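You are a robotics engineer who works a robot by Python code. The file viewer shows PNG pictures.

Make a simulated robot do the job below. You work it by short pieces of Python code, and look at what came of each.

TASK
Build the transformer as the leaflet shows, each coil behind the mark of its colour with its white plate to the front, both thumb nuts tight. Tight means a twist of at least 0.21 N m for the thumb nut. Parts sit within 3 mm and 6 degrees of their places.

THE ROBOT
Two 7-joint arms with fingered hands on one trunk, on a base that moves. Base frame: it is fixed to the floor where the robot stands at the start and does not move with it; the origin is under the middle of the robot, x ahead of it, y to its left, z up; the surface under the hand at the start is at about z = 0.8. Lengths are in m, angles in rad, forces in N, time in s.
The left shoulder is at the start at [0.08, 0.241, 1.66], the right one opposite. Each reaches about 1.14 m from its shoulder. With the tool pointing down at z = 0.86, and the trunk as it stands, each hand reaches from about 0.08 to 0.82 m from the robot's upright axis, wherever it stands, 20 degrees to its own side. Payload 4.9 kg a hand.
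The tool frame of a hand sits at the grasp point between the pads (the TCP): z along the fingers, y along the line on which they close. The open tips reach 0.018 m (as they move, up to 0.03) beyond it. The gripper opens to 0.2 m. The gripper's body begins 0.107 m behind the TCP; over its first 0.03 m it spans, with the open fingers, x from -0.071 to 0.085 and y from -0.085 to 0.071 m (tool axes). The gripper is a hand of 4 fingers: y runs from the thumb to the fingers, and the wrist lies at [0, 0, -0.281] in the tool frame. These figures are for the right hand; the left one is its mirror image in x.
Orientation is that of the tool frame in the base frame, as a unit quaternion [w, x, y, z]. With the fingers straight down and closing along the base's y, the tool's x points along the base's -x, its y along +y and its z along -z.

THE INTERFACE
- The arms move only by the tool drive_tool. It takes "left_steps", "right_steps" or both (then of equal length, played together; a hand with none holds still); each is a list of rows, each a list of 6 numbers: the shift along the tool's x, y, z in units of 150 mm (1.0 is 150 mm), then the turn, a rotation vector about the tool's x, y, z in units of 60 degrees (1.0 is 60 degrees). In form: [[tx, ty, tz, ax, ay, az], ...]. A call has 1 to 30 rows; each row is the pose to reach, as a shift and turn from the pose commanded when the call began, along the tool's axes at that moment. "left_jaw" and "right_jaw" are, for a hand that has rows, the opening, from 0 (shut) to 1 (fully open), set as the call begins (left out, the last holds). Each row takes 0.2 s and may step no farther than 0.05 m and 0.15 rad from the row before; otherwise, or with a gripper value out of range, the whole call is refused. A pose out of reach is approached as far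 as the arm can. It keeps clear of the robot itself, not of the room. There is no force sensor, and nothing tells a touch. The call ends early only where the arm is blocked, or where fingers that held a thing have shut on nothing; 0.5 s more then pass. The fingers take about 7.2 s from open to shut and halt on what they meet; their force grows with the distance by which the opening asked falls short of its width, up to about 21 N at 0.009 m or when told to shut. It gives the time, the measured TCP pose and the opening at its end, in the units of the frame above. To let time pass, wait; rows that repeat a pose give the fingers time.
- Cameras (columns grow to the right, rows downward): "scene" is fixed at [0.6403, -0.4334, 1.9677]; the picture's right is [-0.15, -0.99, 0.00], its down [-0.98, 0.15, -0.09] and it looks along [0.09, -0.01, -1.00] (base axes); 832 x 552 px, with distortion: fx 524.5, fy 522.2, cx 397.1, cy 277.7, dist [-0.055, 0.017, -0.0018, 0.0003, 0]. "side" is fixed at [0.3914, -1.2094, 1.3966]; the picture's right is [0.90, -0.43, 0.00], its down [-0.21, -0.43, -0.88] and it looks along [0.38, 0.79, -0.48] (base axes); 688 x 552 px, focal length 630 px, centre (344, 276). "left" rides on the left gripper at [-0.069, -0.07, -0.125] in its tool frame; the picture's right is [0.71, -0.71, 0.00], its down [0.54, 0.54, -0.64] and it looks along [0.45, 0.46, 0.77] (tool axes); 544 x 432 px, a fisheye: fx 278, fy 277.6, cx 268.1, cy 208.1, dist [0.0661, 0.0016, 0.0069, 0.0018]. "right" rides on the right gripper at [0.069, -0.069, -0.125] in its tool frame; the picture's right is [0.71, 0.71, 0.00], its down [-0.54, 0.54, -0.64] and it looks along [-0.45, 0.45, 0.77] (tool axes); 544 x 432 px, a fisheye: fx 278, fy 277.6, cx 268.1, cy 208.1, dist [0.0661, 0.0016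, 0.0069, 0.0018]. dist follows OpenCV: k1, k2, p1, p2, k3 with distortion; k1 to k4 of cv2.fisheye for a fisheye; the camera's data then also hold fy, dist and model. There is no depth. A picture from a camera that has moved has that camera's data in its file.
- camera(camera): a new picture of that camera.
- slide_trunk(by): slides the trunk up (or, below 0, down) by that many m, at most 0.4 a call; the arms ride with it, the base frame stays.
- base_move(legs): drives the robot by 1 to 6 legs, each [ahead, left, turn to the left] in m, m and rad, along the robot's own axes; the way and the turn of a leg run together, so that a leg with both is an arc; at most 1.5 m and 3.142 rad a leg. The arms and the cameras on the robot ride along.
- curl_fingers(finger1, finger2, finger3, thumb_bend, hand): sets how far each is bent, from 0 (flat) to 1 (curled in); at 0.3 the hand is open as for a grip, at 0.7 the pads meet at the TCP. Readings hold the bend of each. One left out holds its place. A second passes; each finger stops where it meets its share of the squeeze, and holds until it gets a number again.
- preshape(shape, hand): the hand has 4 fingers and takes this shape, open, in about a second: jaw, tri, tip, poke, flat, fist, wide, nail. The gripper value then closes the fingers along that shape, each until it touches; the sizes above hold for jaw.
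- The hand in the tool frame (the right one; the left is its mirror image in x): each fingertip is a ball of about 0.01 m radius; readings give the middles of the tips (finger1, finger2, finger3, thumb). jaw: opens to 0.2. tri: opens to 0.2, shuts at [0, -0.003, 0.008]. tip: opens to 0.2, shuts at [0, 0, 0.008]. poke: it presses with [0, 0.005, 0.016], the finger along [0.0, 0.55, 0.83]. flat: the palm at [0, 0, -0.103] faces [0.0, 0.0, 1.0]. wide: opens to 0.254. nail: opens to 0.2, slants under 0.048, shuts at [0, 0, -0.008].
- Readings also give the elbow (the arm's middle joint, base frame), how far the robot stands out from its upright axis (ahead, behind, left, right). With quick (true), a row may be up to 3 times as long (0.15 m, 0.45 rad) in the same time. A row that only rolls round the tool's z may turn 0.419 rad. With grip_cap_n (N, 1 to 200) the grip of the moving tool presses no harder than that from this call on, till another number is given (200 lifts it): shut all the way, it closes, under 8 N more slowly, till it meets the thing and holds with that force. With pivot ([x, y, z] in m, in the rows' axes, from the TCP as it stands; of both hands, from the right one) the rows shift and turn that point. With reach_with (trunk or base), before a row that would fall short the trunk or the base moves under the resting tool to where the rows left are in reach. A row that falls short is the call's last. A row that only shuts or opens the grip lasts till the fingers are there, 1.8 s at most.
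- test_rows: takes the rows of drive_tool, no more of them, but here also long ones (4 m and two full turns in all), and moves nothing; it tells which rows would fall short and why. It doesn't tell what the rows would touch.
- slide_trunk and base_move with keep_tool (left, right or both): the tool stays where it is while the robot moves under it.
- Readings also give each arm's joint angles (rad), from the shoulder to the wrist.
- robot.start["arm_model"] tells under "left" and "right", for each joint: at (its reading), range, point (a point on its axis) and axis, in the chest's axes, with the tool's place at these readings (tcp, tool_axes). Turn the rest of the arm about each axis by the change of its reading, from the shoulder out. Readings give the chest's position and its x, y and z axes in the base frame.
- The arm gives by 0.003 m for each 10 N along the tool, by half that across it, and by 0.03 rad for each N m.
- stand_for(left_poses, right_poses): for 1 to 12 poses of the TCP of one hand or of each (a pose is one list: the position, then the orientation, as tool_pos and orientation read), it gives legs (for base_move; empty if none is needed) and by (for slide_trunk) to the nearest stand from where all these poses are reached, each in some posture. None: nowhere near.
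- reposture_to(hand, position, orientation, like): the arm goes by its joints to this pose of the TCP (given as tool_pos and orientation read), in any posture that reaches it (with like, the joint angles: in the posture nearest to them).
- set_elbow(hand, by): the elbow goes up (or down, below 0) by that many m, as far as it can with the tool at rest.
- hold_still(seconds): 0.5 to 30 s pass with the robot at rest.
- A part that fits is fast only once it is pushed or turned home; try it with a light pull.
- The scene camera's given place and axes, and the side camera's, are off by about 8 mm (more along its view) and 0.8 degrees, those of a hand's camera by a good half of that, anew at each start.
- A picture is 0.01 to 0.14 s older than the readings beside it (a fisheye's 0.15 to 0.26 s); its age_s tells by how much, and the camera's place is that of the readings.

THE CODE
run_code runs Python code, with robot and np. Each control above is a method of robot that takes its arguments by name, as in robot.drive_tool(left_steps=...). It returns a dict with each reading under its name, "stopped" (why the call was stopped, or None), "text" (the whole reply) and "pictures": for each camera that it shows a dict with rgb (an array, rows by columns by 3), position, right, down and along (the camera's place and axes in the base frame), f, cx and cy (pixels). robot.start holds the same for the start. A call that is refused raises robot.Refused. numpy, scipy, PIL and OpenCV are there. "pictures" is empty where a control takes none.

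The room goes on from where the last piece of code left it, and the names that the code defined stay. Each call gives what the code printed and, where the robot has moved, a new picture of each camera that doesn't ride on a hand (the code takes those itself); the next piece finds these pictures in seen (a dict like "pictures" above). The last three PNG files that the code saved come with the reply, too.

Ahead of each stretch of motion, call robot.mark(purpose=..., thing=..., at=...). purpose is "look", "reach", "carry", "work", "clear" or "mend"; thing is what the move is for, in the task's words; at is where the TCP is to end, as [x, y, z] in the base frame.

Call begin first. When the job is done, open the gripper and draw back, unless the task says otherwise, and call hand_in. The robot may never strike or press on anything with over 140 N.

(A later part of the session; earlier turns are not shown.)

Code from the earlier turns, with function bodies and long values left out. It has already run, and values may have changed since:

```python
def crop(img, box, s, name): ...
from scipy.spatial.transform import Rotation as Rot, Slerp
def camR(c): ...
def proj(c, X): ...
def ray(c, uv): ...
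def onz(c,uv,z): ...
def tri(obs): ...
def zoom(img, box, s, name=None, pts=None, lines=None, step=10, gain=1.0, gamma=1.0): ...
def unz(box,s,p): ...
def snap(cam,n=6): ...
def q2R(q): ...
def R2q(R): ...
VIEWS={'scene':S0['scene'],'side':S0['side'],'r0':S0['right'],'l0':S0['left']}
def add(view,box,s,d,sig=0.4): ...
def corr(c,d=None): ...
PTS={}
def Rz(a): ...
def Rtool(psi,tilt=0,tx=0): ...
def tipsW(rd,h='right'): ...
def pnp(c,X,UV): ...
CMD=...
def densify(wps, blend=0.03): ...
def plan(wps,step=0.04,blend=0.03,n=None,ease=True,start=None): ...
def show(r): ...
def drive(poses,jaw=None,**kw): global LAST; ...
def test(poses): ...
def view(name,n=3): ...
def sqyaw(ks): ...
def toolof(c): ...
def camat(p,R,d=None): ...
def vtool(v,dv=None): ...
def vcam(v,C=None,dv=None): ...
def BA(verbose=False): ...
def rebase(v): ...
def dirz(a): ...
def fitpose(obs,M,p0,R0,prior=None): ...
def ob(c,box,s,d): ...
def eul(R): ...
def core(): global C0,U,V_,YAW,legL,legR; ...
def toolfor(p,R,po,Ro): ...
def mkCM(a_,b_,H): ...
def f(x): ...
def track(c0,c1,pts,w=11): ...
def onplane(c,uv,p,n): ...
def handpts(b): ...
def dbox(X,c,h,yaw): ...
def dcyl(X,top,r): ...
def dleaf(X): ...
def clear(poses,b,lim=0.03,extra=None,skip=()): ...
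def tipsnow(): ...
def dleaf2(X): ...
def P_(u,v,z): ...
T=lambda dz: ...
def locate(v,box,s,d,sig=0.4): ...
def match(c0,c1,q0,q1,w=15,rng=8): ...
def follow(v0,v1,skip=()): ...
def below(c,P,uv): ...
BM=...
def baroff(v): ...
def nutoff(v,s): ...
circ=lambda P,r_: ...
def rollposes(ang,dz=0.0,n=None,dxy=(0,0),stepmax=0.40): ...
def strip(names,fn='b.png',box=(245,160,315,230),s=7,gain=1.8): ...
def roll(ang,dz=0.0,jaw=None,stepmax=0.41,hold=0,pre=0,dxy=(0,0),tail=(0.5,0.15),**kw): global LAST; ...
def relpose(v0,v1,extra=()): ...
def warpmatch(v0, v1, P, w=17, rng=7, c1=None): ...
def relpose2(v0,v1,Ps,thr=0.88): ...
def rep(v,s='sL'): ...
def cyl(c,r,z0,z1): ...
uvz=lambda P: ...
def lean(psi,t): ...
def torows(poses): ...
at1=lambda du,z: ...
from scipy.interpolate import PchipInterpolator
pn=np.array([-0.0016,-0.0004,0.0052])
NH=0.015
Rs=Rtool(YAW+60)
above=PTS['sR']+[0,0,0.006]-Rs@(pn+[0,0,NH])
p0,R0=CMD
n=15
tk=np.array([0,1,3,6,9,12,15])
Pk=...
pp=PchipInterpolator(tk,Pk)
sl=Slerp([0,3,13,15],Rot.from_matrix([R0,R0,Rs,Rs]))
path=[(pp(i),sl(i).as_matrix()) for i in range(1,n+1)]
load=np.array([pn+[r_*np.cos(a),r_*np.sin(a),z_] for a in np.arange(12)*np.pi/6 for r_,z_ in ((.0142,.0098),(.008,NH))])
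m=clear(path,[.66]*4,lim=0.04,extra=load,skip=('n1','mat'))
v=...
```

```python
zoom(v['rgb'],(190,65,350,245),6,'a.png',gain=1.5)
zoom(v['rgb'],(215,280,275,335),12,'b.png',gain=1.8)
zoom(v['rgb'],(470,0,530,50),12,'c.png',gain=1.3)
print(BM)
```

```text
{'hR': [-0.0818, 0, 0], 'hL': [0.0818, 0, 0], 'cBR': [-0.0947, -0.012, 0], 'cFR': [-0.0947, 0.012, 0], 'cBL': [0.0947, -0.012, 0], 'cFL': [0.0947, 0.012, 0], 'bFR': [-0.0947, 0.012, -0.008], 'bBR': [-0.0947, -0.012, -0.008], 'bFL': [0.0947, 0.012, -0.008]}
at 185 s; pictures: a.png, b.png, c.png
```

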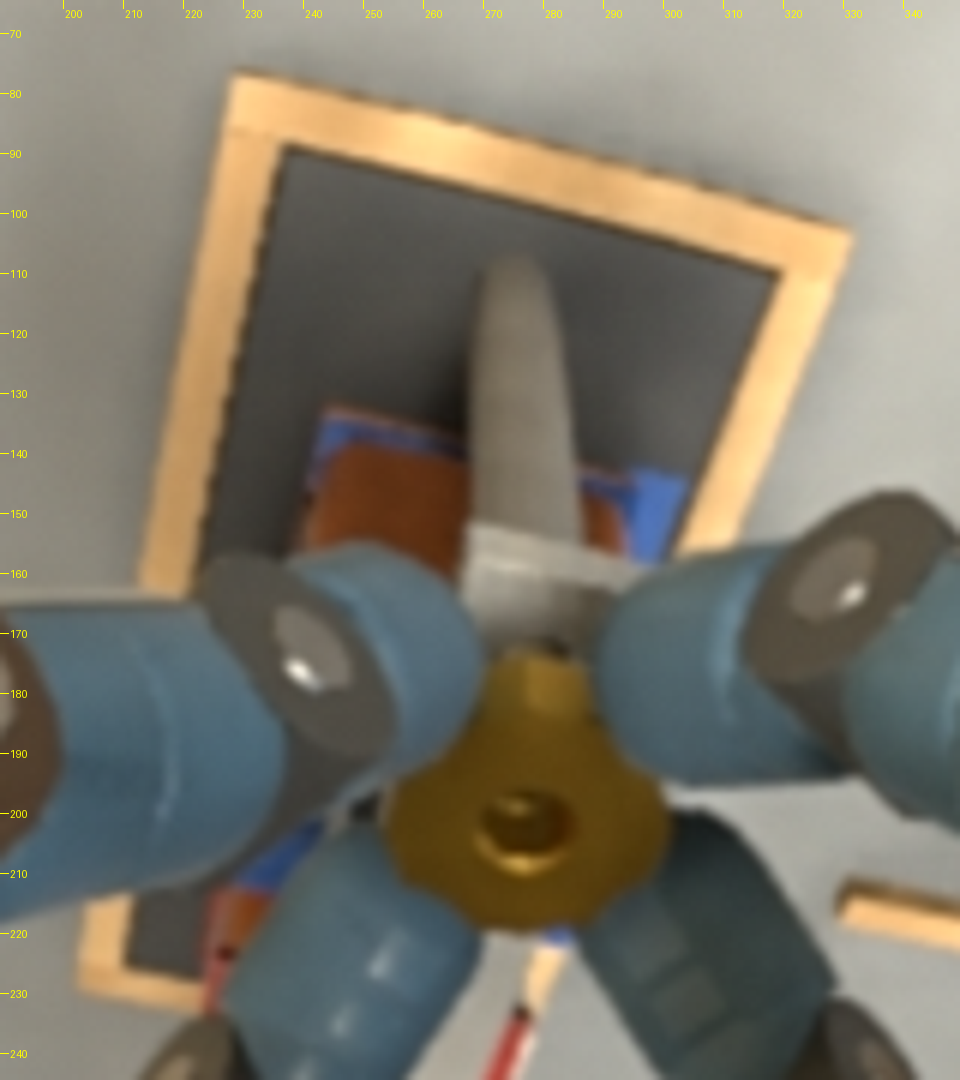

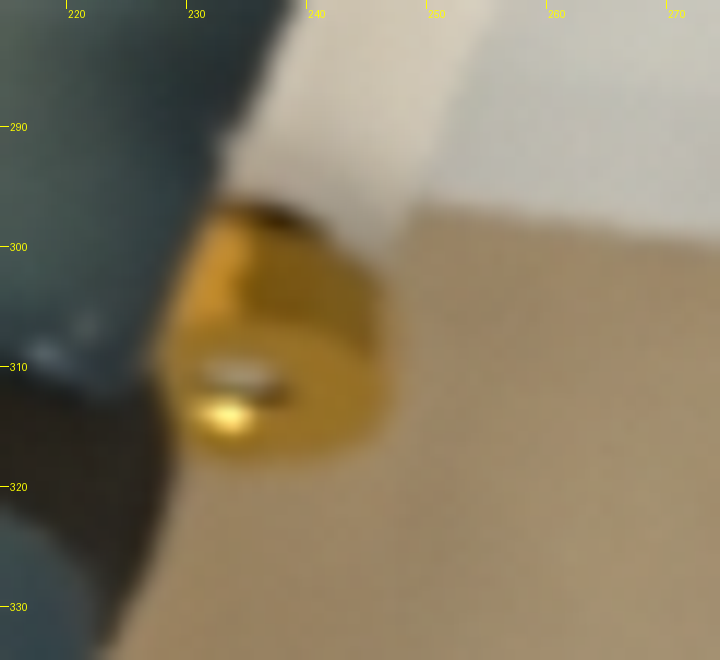

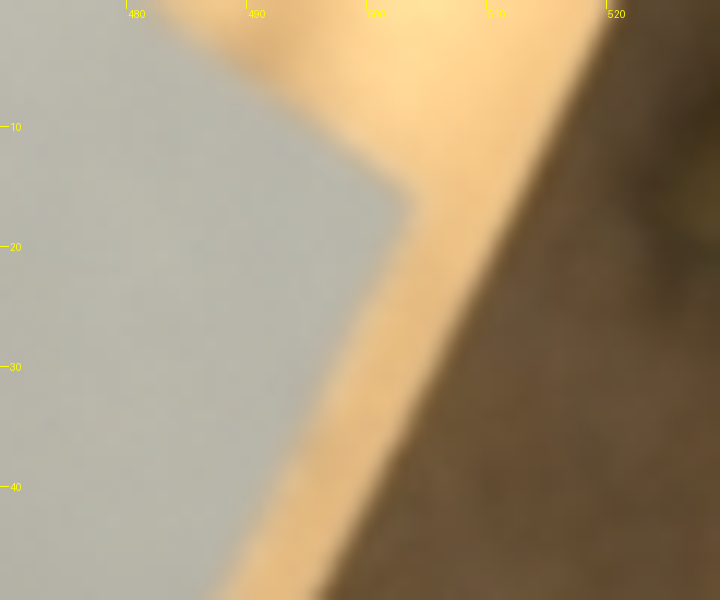

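```python
PTS['barBR']=onz(vcam('L19'),np.array(unz((220,10),4,(1164,680))),0.9348).ravel(); print(uvz(PTS['barBR']))
print('stud from L19',uvz(onz(vcam('L19'),np.array(unz((220,10),4,(1134,768))),0.9486).ravel()),uvz(PTS['sR']))
add('R1',(215,280),12,{'sL':(240,374)}); add('R1',(470,0),12,{'matFR':(424,196)})
locate('R1',(190,65),6,{'foBR':(233,72),'fiBR':(282,142),'foFR':(856,234),'fiFR':(783,270),'foBL':(76,990),'fiBL':(125,967),'barBR':(466,567)},sig=0.3)
o=nutoff('R1','sR'); rep('R1','sR')
c=vcam('R1'); pt,Rt=vtool('R1')
print('nut top px model',proj(c,pt+Rt@pn),'seen',unz((190,65),6,(527,826)))
circ=lambda C,r_:proj(c,np.array([C+[r_*np.cos(a),r_*np.sin(a),0] for a in np.linspace(0,2*np.pi,40)]))
zoom(v['rgb'],(245,145,315,230),12,'a.png',gain=1.8,lines=[circ(np.r_[PTS['sR'][:2],0.9348],.00335),circ(PTS['sR'],.00335),circ(pt+Rt@pn,.0141),circ(pt+Rt@(pn+[0,0,NH]),.0042)])
# same for the first nut, for comparison
c=vcam('L4'); pt,Rt=vtool('L4'); pn0=np.array([-0.0006,0.0008,0.0048])
zoom(VIEWS['L4']['rgb'],(245,145,315,230),12,'b.png',gain=1.8,lines=[circ(np.r_[PTS['sL'][:2],0.9348],.00335),circ(PTS['sL'],.00335),circ(pt+Rt@pn0,.0141),circ(pt+Rt@(pn0+[0,0,NH]),.0042)])
```

```text
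[ 0.01075996 -0.09366031  0.9348    ]
stud from L19 [ 0.00041181 -0.08067792  0.9486    ] [-0.00012711 -0.08156046  0.948581  ]
R1 dv [ 2.4 -0.9 -0.5  3.9  0.9  0.6] res [[0.4, -0.2], [0.4, 0.1], [-0.3, 0.3], [-0.4, 0.2], [-0.0, 0.2], [-0.0, 0.3], [0.2, -0.2], [-0.4, 0.1], [0.2, -0.6]]
nut bottom - stud top [ 2.44 -2.82  3.79] axis [ 4.7 -8.2]
R1 TCP [ 0.836  -0.2928  0.9726] vs cmd [ 2.8 -2.7 -2.2] [ 7.6  5.6 -3.6] stud in tool [-2.8  3.1 24. ]
nut top px model [[277.12390488 203.39535615]] seen [277.33333333 202.16666667]
at 185 s; pictures: a.png, b.png
```

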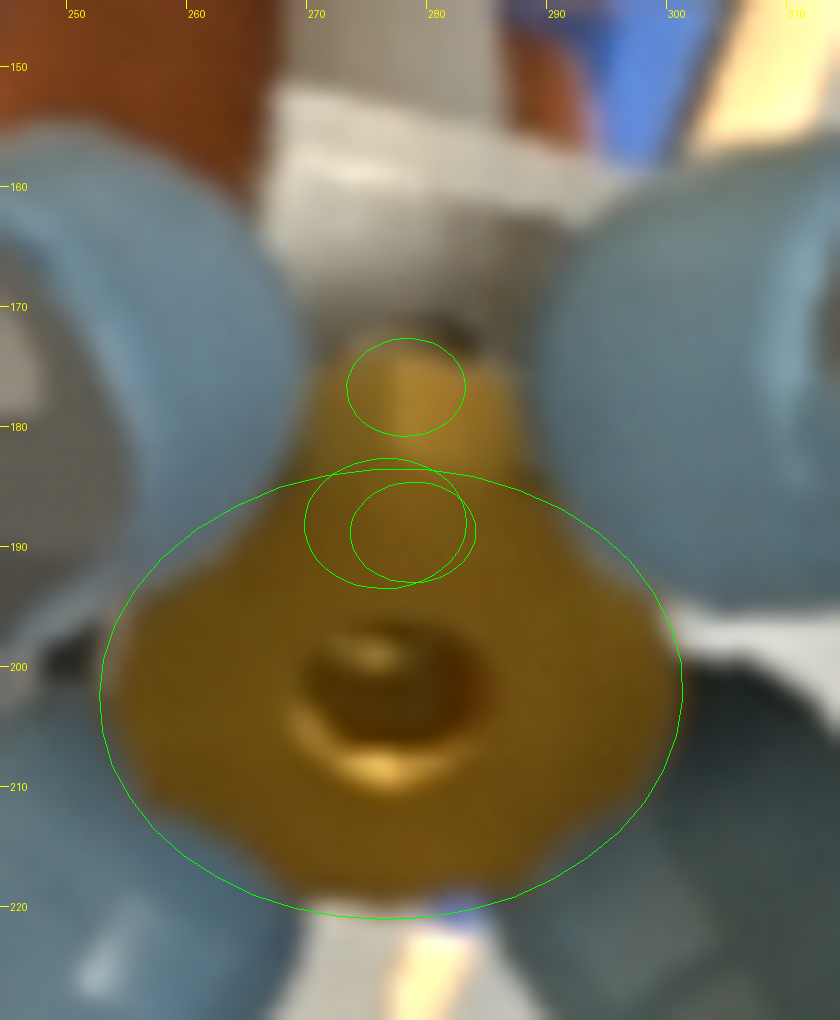

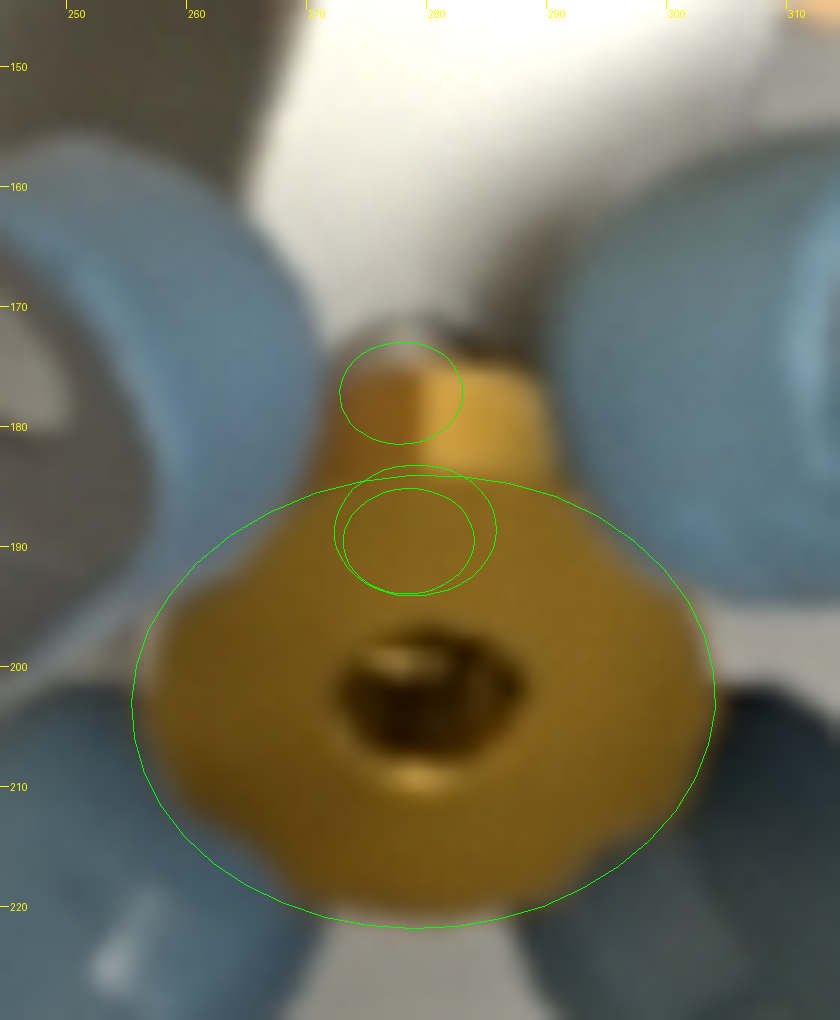

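```python
pn=np.array([-0.0014,-0.0003,0.0058])
rebase('R1')
tgt=PTS['sR']+[0,0,0.0015]+0.0003*V_-Rs@(pn+[0,0,NH])
robot.mark(purpose='carry',thing='thumb nut',at=[float(x) for x in tgt-[0,0,0.0115]])
r=drive(plan([(tgt,Rs)],n=2))
v=view('R2',4); follow('R1','R2'); o=nutoff('R2','sR'); rep('R2','sR')
def ovl(k,fn='a.png'):
    c=vcam(k); pt,Rt=vtool(k)
    zoom(VIEWS[k]['rgb'],(245,145,315,230),10,fn,gain=1.8,lines=[circ(np.r_[PTS['sR'][:2],0.9348],.00335),circ(PTS['sR'],.00335),circ(pt+Rt@pn,.0141),circ(pt+Rt@(pn+[0,0,NH]),.0042)])
ovl('R2')
```

```text
rebase [ 2.8 -2.7 -2.2] [ 7.6  5.6 -3.6]
t 185.1 stopped None pos [0.8327, -0.2885, 0.9707] err mm [-0.6  1.2 -0.2] mrad [3.3 2.2 6.7]
 w 0.0241 jaw [0.66, 0.66, 0.66, 0.65] [[0.0202, -0.0008, 0.0083], [-0.0001, 0.0186, 0.0078], [-0.0214, 0.0007, 0.0073], [-0.0001, -0.022, 0.0079]]
 q [-1.339, -0.918, 1.299, 1.857, 0.873, -1.531, -2.054] elbow [0.487, -0.5262, 1.297] chest [0.1649, -0.0349, 1.5743]
R2 dv [ 1.8 -2.1 -1.4  4.3  4.  -7.3] res [[0.3, 0.2], [-0.3, 0.4], [-0.3, 0.2], [0.1, -0.0], [0.0, 0.4], [0.3, -0.2], [-0.5, 0.0], [0.2, -0.8]]
nut bottom - stud top [-0.96 -1.16  1.21] axis [ 3.  -6.5]
R2 TCP [ 0.8326 -0.2913  0.9706] vs cmd [-0.7 -1.7 -0.3] [ 6.1  3.7 -0.9] stud in tool [-2.9 -0.6 22. ]
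at 185 s; pictures: scene, side, a.png
```

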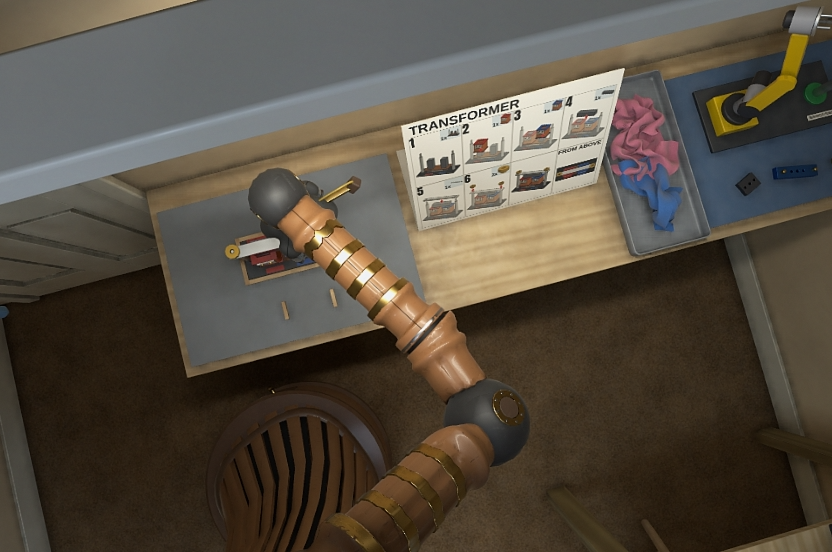

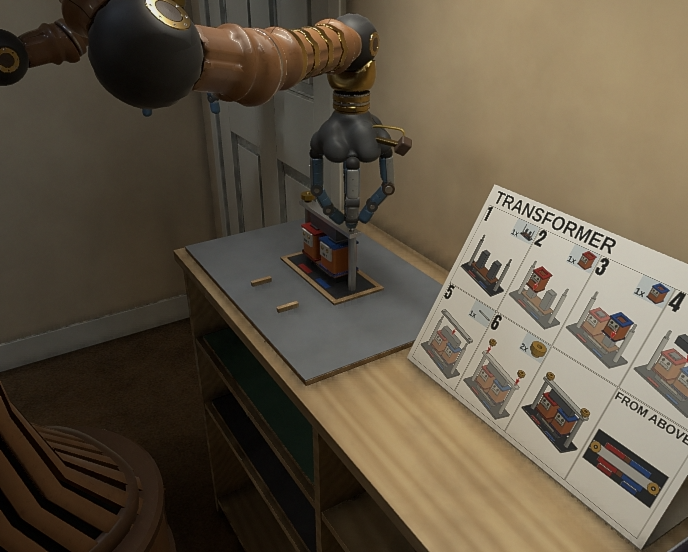

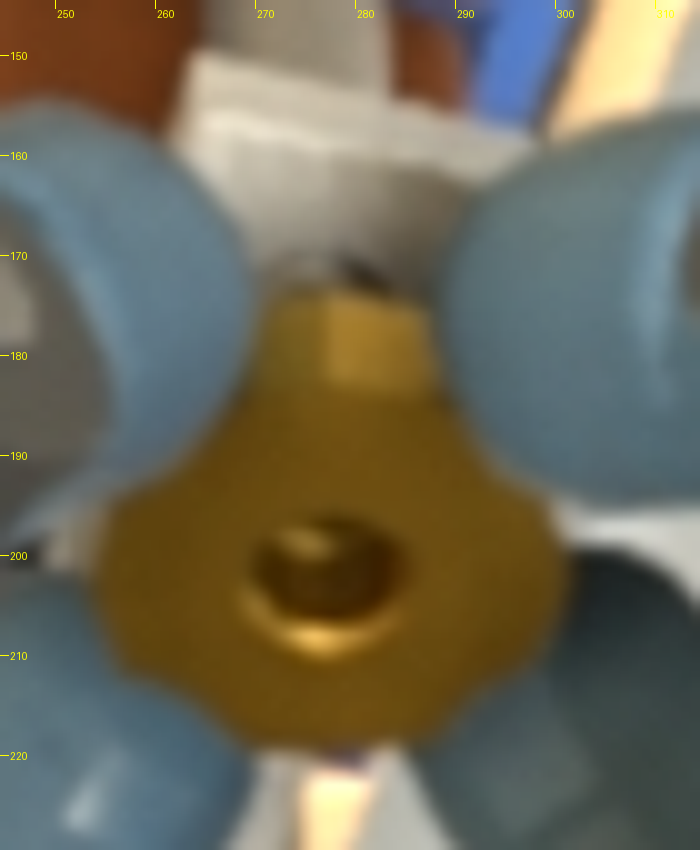

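```python
def ovl(k,fn='a.png'):
    c=vcam(k); pt,Rt=vtool(k)
    ci=lambda C,r_:proj(c,np.array([C+[r_*np.cos(a),r_*np.sin(a),0] for a in np.linspace(0,2*np.pi,40)]))
    zoom(VIEWS[k]['rgb'],(245,145,315,230),10,fn,gain=1.8,lines=[ci(np.r_[PTS['sR'][:2],0.9348],.00335),ci(PTS['sR'],.00335),ci(pt+Rt@pn,.0141),ci(pt+Rt@(pn+[0,0,NH]),.0042)])
p0,R0=CMD
lat=0.0007*U+0.0011*V_
r=drive([(p0+lat+[0,0,-0.0005],R0),(p0+lat+[0,0,-0.002],R0),(p0+lat+[0,0,-0.004],R0)])
v=view('R3',4); follow('R2','R3'); o=nutoff('R3','sR'); rep('R3','sR'); ovl('R3')
```

```text
t 186.1 stopped None pos [0.8315, -0.287, 0.9665] err mm [-2.4  1.5 -0.4] mrad [ 5.5 -1.2  5.6]
 w 0.024 jaw [0.66, 0.66, 0.66, 0.65] [[0.0202, -0.0008, 0.0083], [-0.0001, 0.0186, 0.0078], [-0.0205, -0.0015, 0.0069], [-0.0001, -0.022, 0.0079]]
 q [-1.342, -0.915, 1.295, 1.848, 0.867, -1.525, -2.056] elbow [0.4883, -0.524, 1.2914] chest [0.165, -0.035, 1.5743]
R3 dv [ 0.2  0.1  0.1  6.2  0.4 -2.1] res [[0.3, 0.1], [-0.3, 0.5], [-0.4, 0.1], [0.0, -0.0], [-0.0, 0.3], [0.3, -0.2], [-0.4, 0.1], [0.4, -0.6]]
nut bottom - stud top [-1.31  1.35 -3.16] axis [-0.8 -6.2]
R3 TCP [ 0.8319 -0.2889  0.9662] vs cmd [-2.  -0.4 -0.7] [ 6.2 -0.1  4.4] stud in tool [-0.9 -2.1 17.6]
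at 186 s; pictures: scene, side, a.png
```

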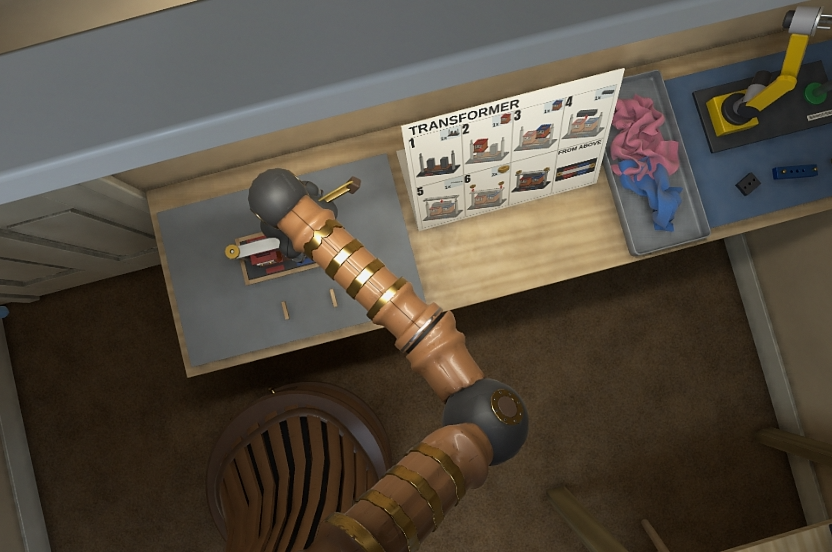

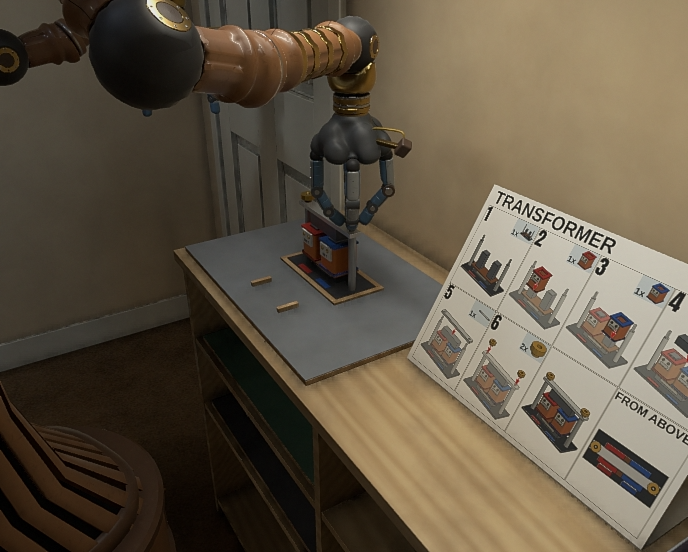

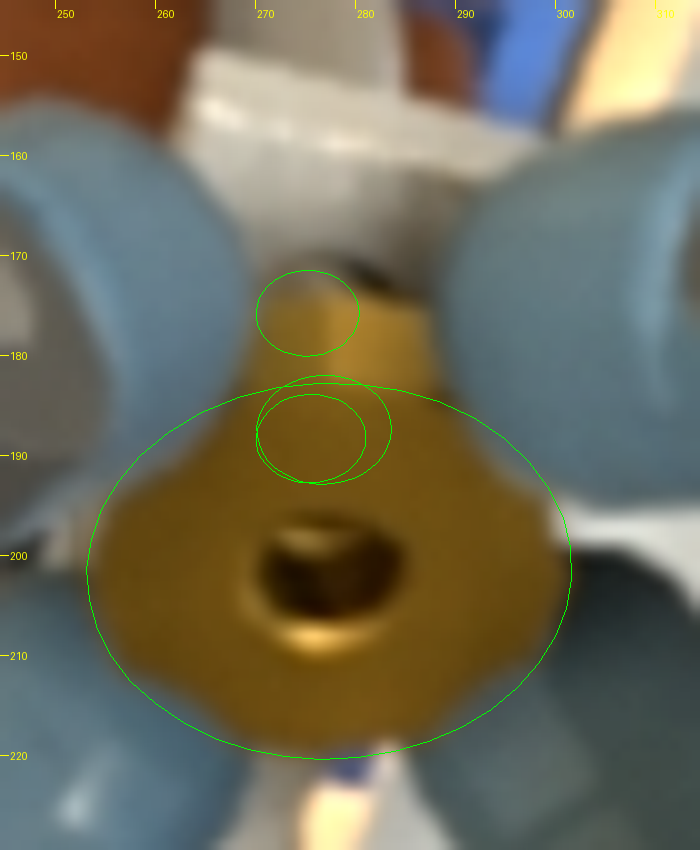

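```python
p0,R0=CMD
lat=0.0012*U-0.0008*V_
r=drive([(p0+lat*.6+[0,0,-0.002],R0),(p0+lat+[0,0,-0.0045],R0),(p0+lat+[0,0,-0.0062],R0),(p0+lat+[0,0,-0.007],R0)])
v=view('R4',4); follow('R3','R4'); o=nutoff('R4','sR'); rep('R4','sR'); strip(['L7','R3','R4'])
```

```text
t 187.1 stopped None pos [0.8325, -0.2887, 0.9599] err mm [-2.6  0.4  0. ] mrad [3.3 2.2 5.6]
 w 0.0238 jaw [0.66, 0.66, 0.66, 0.65] [[0.0208, -0.0001, 0.0087], [-0.0001, 0.0186, 0.0078], [-0.0205, -0.0015, 0.0069], [-0.0001, -0.022, 0.0079]]
 q [-1.346, -0.909, 1.292, 1.834, 0.864, -1.517, -2.061] elbow [0.4895, -0.5199, 1.2937] chest [0.1646, -0.035, 1.5744]
R4 dv [-0.5  0.7  0.9 -2.6 -1.7  1.3] res [[-0.3, 0.1], [0.1, 0.1], [-0.0, -0.4], [0.2, -0.5], [0.2, 0.0], [0.4, 0.0], [-0.3, 0.1], [-0.2, 0.4]]
nut bottom - stud top [-0.79  2.31 -9.22] axis [-1.3  1.7]
R4 TCP [ 0.8323 -0.2877  0.9602] vs cmd [-2.9  1.4  0.3] [-1.6 -1.5  5.7] stud in tool [ 0.2 -2.1 11.6]
at 187 s; pictures: scene, side, b.png
```

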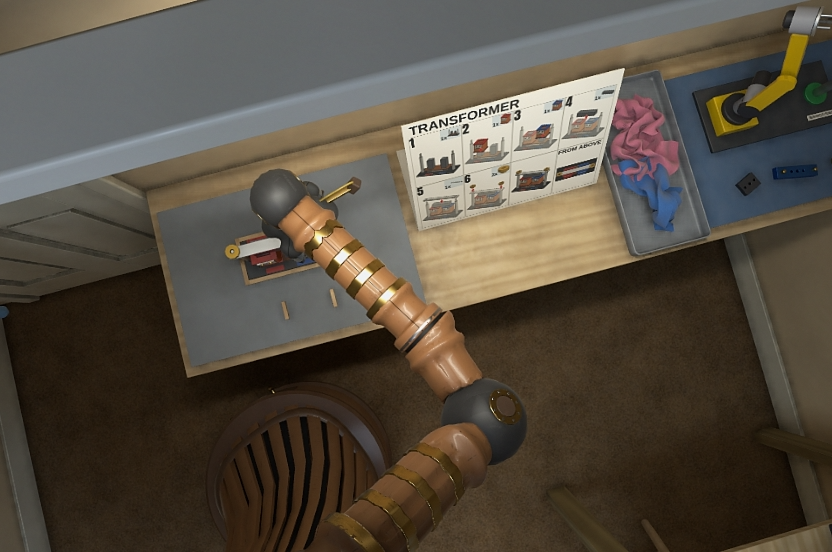

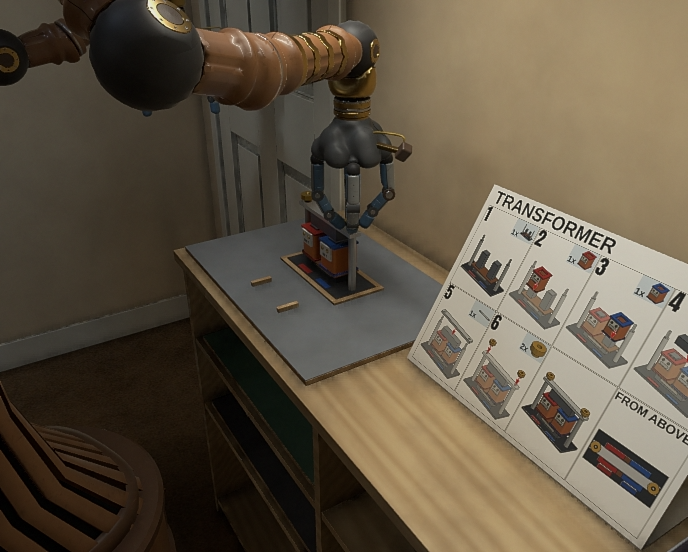

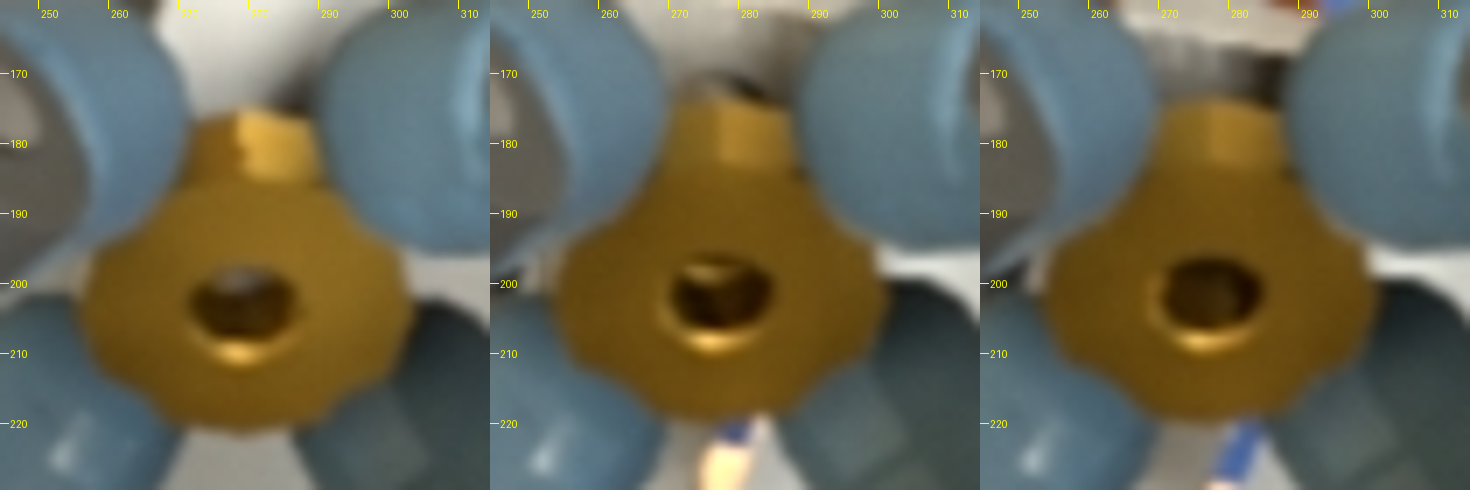

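```python
p0,R0=CMD
lat=0.0004*U-0.0008*V_
r=drive([(p0+lat+[0,0,-0.001],R0),(p0+lat+[0,0,-0.0016],R0)])
v=view('R5',4); follow('R4','R5'); o=nutoff('R5','sR'); rep('R5','sR'); strip(['L7','R4','R5'],box=(245,150,315,230))
print(r["right joints allow a turn about the tool's z of"])
```

```text
t 187.7 stopped None pos [0.8327, -0.2889, 0.9595] err mm [-2.9  1.   1.2] mrad [ 2.8 -0.6  5.6]
 w 0.0249 jaw [0.66, 0.66, 0.66, 0.65] [[0.0208, -0.0001, 0.0087], [-0.0001, 0.0186, 0.0078], [-0.0205, -0.0015, 0.0069], [-0.0001, -0.022, 0.0079]]
 q [-1.346, -0.909, 1.292, 1.831, 0.864, -1.515, -2.061] elbow [0.4895, -0.5199, 1.2937] chest [0.1643, -0.0348, 1.5744]
R5 dv [-0.6  0.7  0.8 -2.6 -1.4  0.3] res [[-0.4, 0.1], [0.2, -0.2], [0.1, -0.5], [0.3, -0.3], [0.1, 0.0], [0.4, 0.1], [-0.3, 0.1], [-0.3, 0.5]]
nut bottom - stud top [-0.74  2.14 -9.72] axis [-1.4  1.8]
R5 TCP [ 0.8323 -0.2879  0.9597] vs cmd [-3.3  2.   1.4] [-1.6 -1.6  5.2] stud in tool [ 0.1 -2.  11.1]
[5.76, -1.047]
at 188 s; pictures: scene, side, b.png
```

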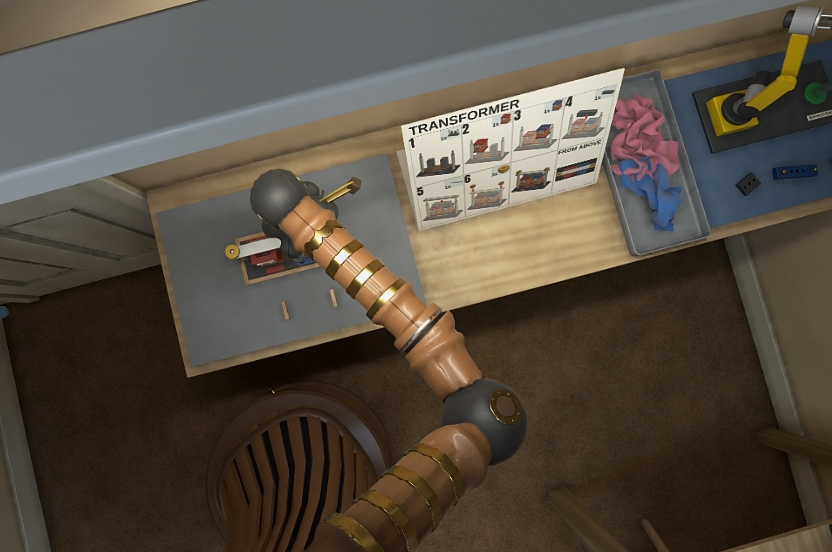

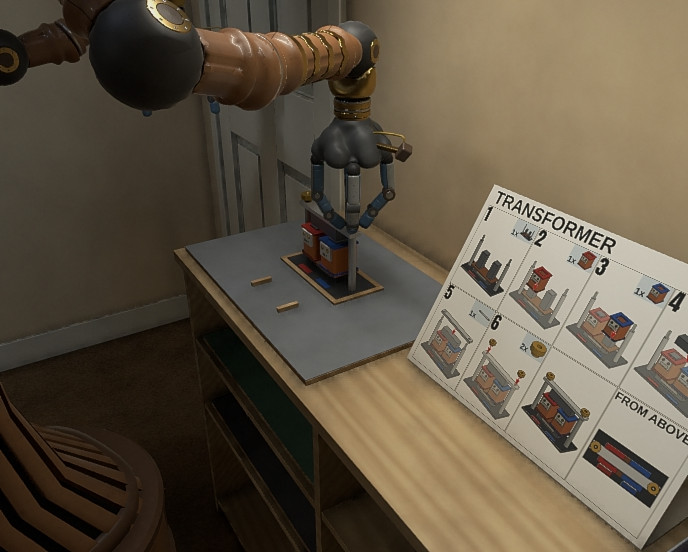

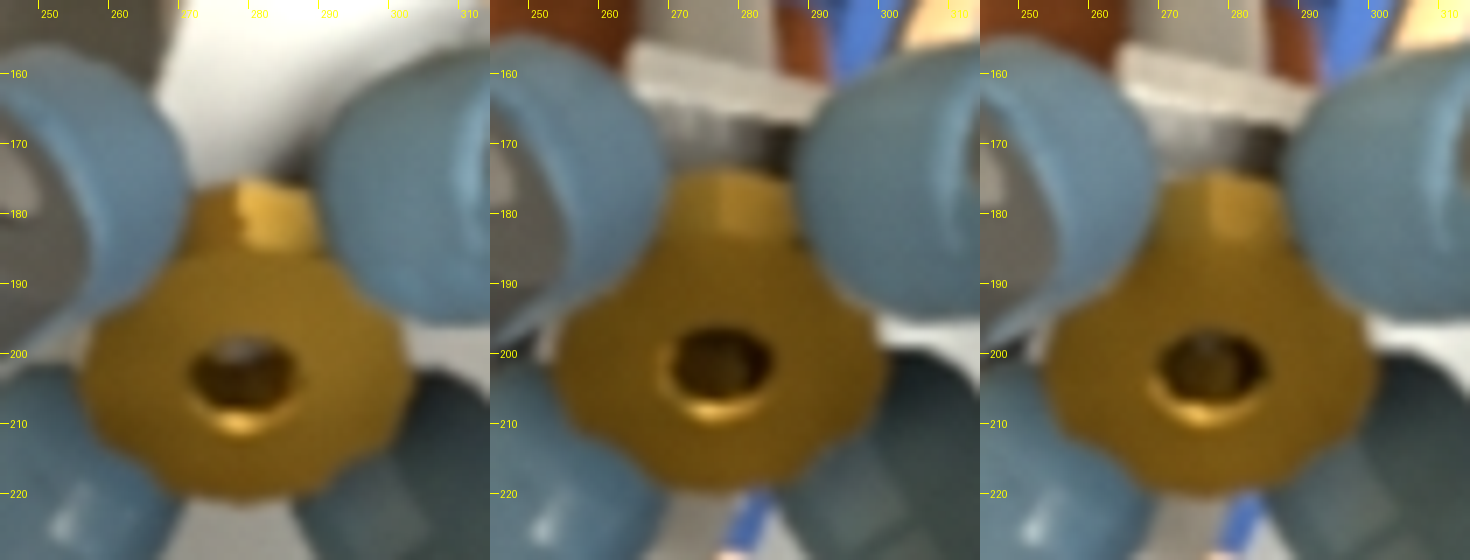

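```python
def stroke(ang,dz,ecc,jaw=None,stepmax=0.40,tail=(0.5,0.15),dxy=(0,0),**kw):
    p0,R0=CMD
    n=max(1,int(np.ceil(abs(ang)/stepmax-sum(tail)-0.5))); w=np.r_[0.5,np.ones(n),tail]; ts=np.cumsum(w)/w.sum()
    e=np.r_[ecc,0]; ps=[]
    for t in ts:
        R=R0@Rot.from_rotvec([0,0,ang*t]).as_matrix(); ps.append((p0+(R0-R)@e+np.r_[dxy,dz]*t,R))
    r=drive(ps,jaw=jaw,**kw); print(' turn left',r["right joints allow a turn about the tool's z of"]); return r
clear(rollposes(5.5,-0.006),[.66]*4,lim=0.09,skip=('n1',))
robot.mark(purpose='work',thing='thumb nut',at=[0.834,-0.288,0.9585])
try:
    r=stroke(np.radians(315),-0.0012,pn[:2]*0.8)
except robot.Refused as e:
    print('refused',e)
v=view('R6',4); strip(['L9','R5','R6'],box=(245,150,315,230),gain=1.5); zoom(v['rgb'],(0,0,544,432),2,'c.png',step=50)
sd=snap('side',8); zoom(sd['rgb'],(325,200,380,250),14,'a.png',gain=1.8)
```

```text
{'wall': (85.8, 'cam', 11.75), 'shelf': (52.4, 'wrist', 0), 'postR': (4.2, 'f3', 11.5), 'red': (72.7, 'f3', 13), 'legR': (34.2, 'f3', 13), 'blue': (34.7, 'f3', 13), 'yoke': (13.0, 'f3', 13), 'bar': (-0.9, 'f3', 13), 'nutL': (86.1, 'th', 9.75)}
t 191.4 stopped None pos [0.8341, -0.2891, 0.9576] err mm [-2.4  1.   0.5] mrad [-3.8  5.   4.3]
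 w 0.0252 jaw [0.66, 0.66, 0.66, 0.64] [[0.0208, -0.0001, 0.0087], [-0.0001, 0.0198, 0.0076], [-0.0206, -0.0001, 0.0066], [-0.0006, -0.0211, 0.0079]]
 q [-1.55, -0.183, 2.138, 1.824, 0.162, -1.92, 2.744] elbow [0.4278, -0.2749, 1.1383] chest [0.1643, -0.032, 1.5735]
 turn left [0.349, -6.283]
at 191 s; pictures: scene, side, b.png, c.png, a.png
```

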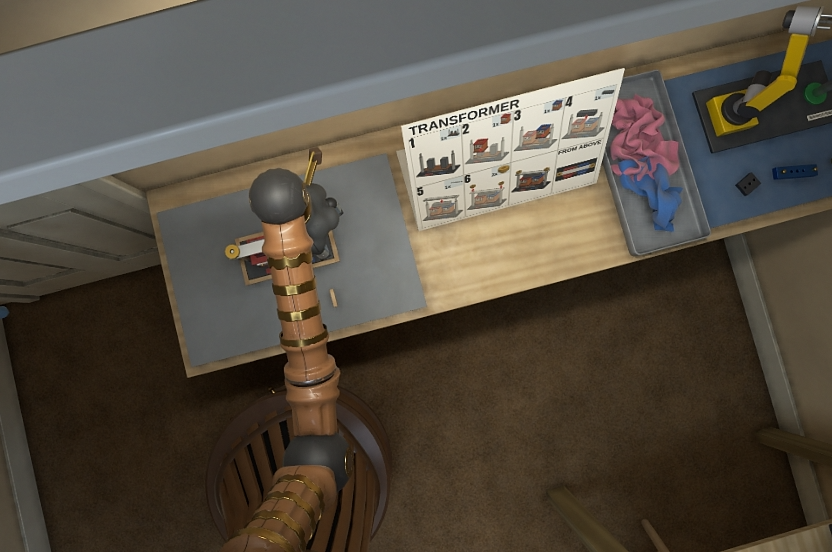

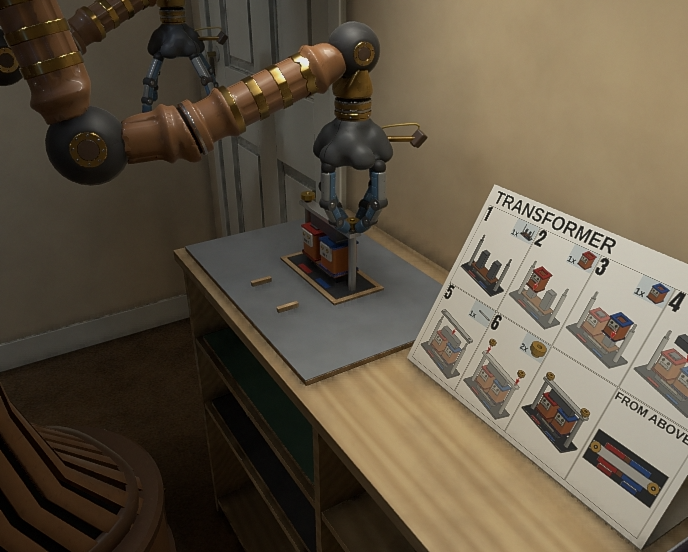

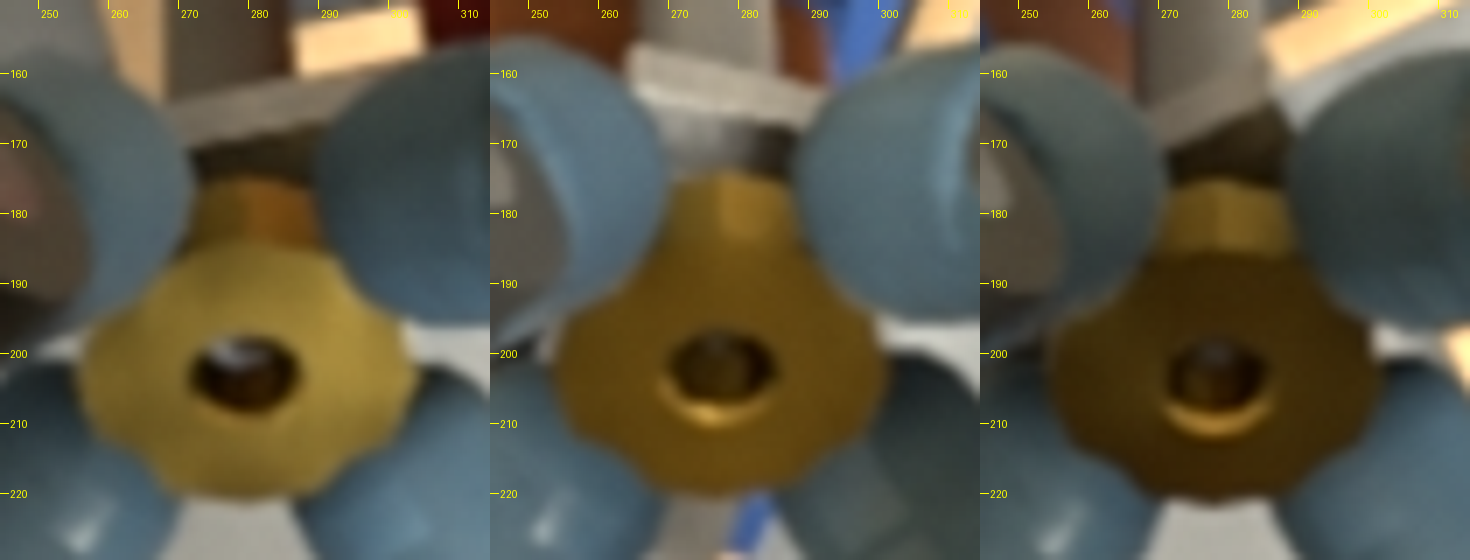

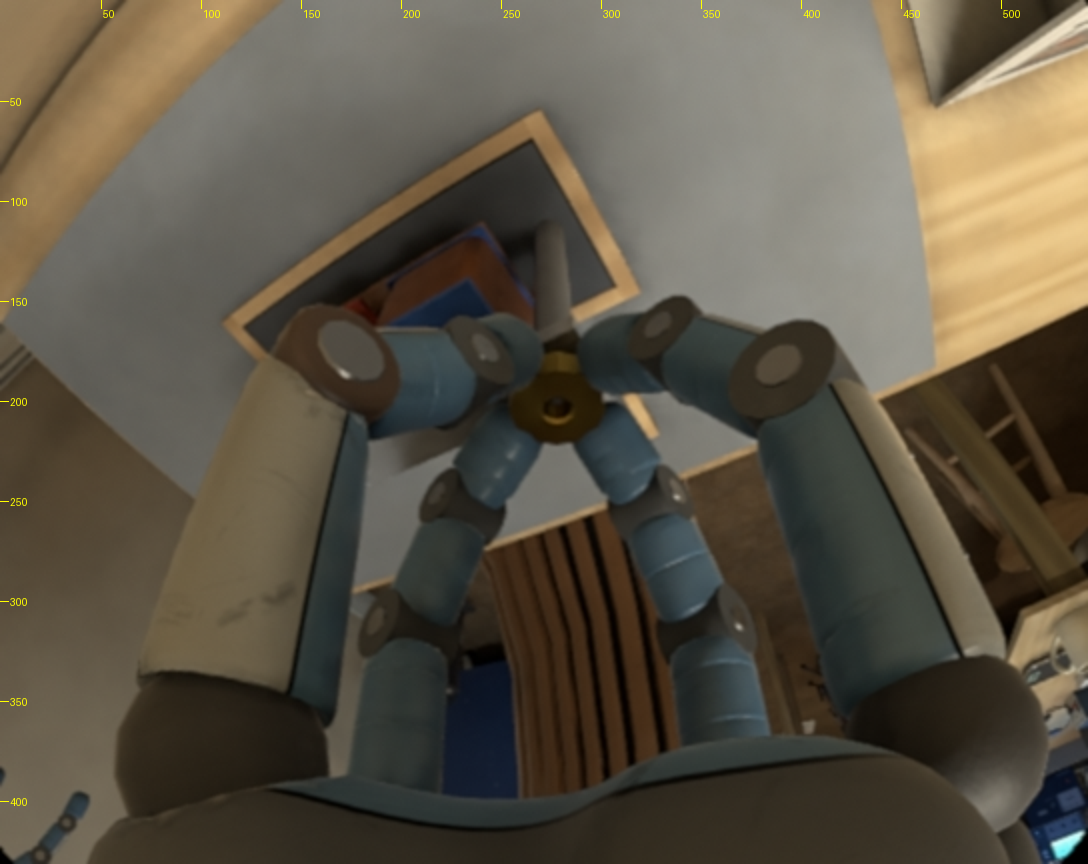

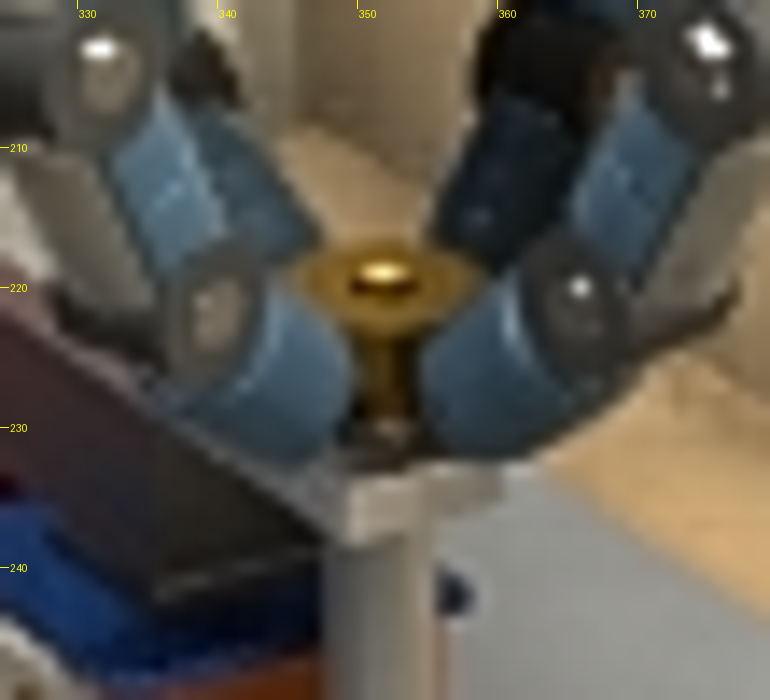

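```python
locate('R6',(0,0),2,{'foBR':(541,110),'fiBR':(533,138),'foFR':(640,292),'fiFR':(616,285),'foBL':(223,322),'fiBL':(243,325),'matFR':(935,366),'wBR':(470,280)},sig=0.4); rep('R6','sR')
dxy=(CMD[1]@np.r_[pn[:2]*0.8,0])[:2]; print(dxy)
robot.mark(purpose='work',thing='thumb nut',at=[0.834,-0.288,0.958])
r=roll(np.radians(-330),dz=0.0003,dxy=dxy,jaw=0.19,pre=1)
v=view('R7',4); strip(['L10','R6','R7'],box=(240,150,320,235),s=6,gain=1.5); zoom(v['rgb'],(0,0,544,432),2,'c.png',step=50)
sdR7=snap('side',8); zoom(sdR7['rgb'],(325,200,380,250),14,'a.png',gain=1.8)
```

```text
R6 dv [ 0.2 -0.2  1.   2.3  4.6  1.5] res [[-0.3, -0.6], [-0.1, 0.1], [0.8, 0.1], [0.3, 0.4], [-0.2, -0.0], [0.5, 0.5], [-0.6, 0.1], [-0.3, -0.4]]
R6 TCP [ 0.835  -0.2896  0.9597] vs cmd [-1.5  0.5  2.6] [-3.   6.4  6.8] stud in tool [-1.1  0.4 11.1]
[-0.00018751  0.00112997]
t 196.2 stopped None pos [0.8348, -0.2872, 0.9576] err mm [-1.5  1.8  0.2] mrad [3.  2.6 5.1]
 w 0.0372 jaw [0.62, 0.62, 0.62, 0.63] [[0.0287, 0.0007, 0.0073], [-0.0004, 0.029, 0.0083], [-0.0291, -0.0004, 0.009], [0.0001, -0.0289, 0.0082]]
 q [-1.435, -1.101, 1.157, 1.822, 1.0, -1.33, -2.192] elbow [0.5327, -0.5528, 1.3558] chest [0.1649, -0.0333, 1.576]
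 turn left [6.109, -0.873]
at 196 s; pictures: scene, side, b.png, c.png, a.png
```

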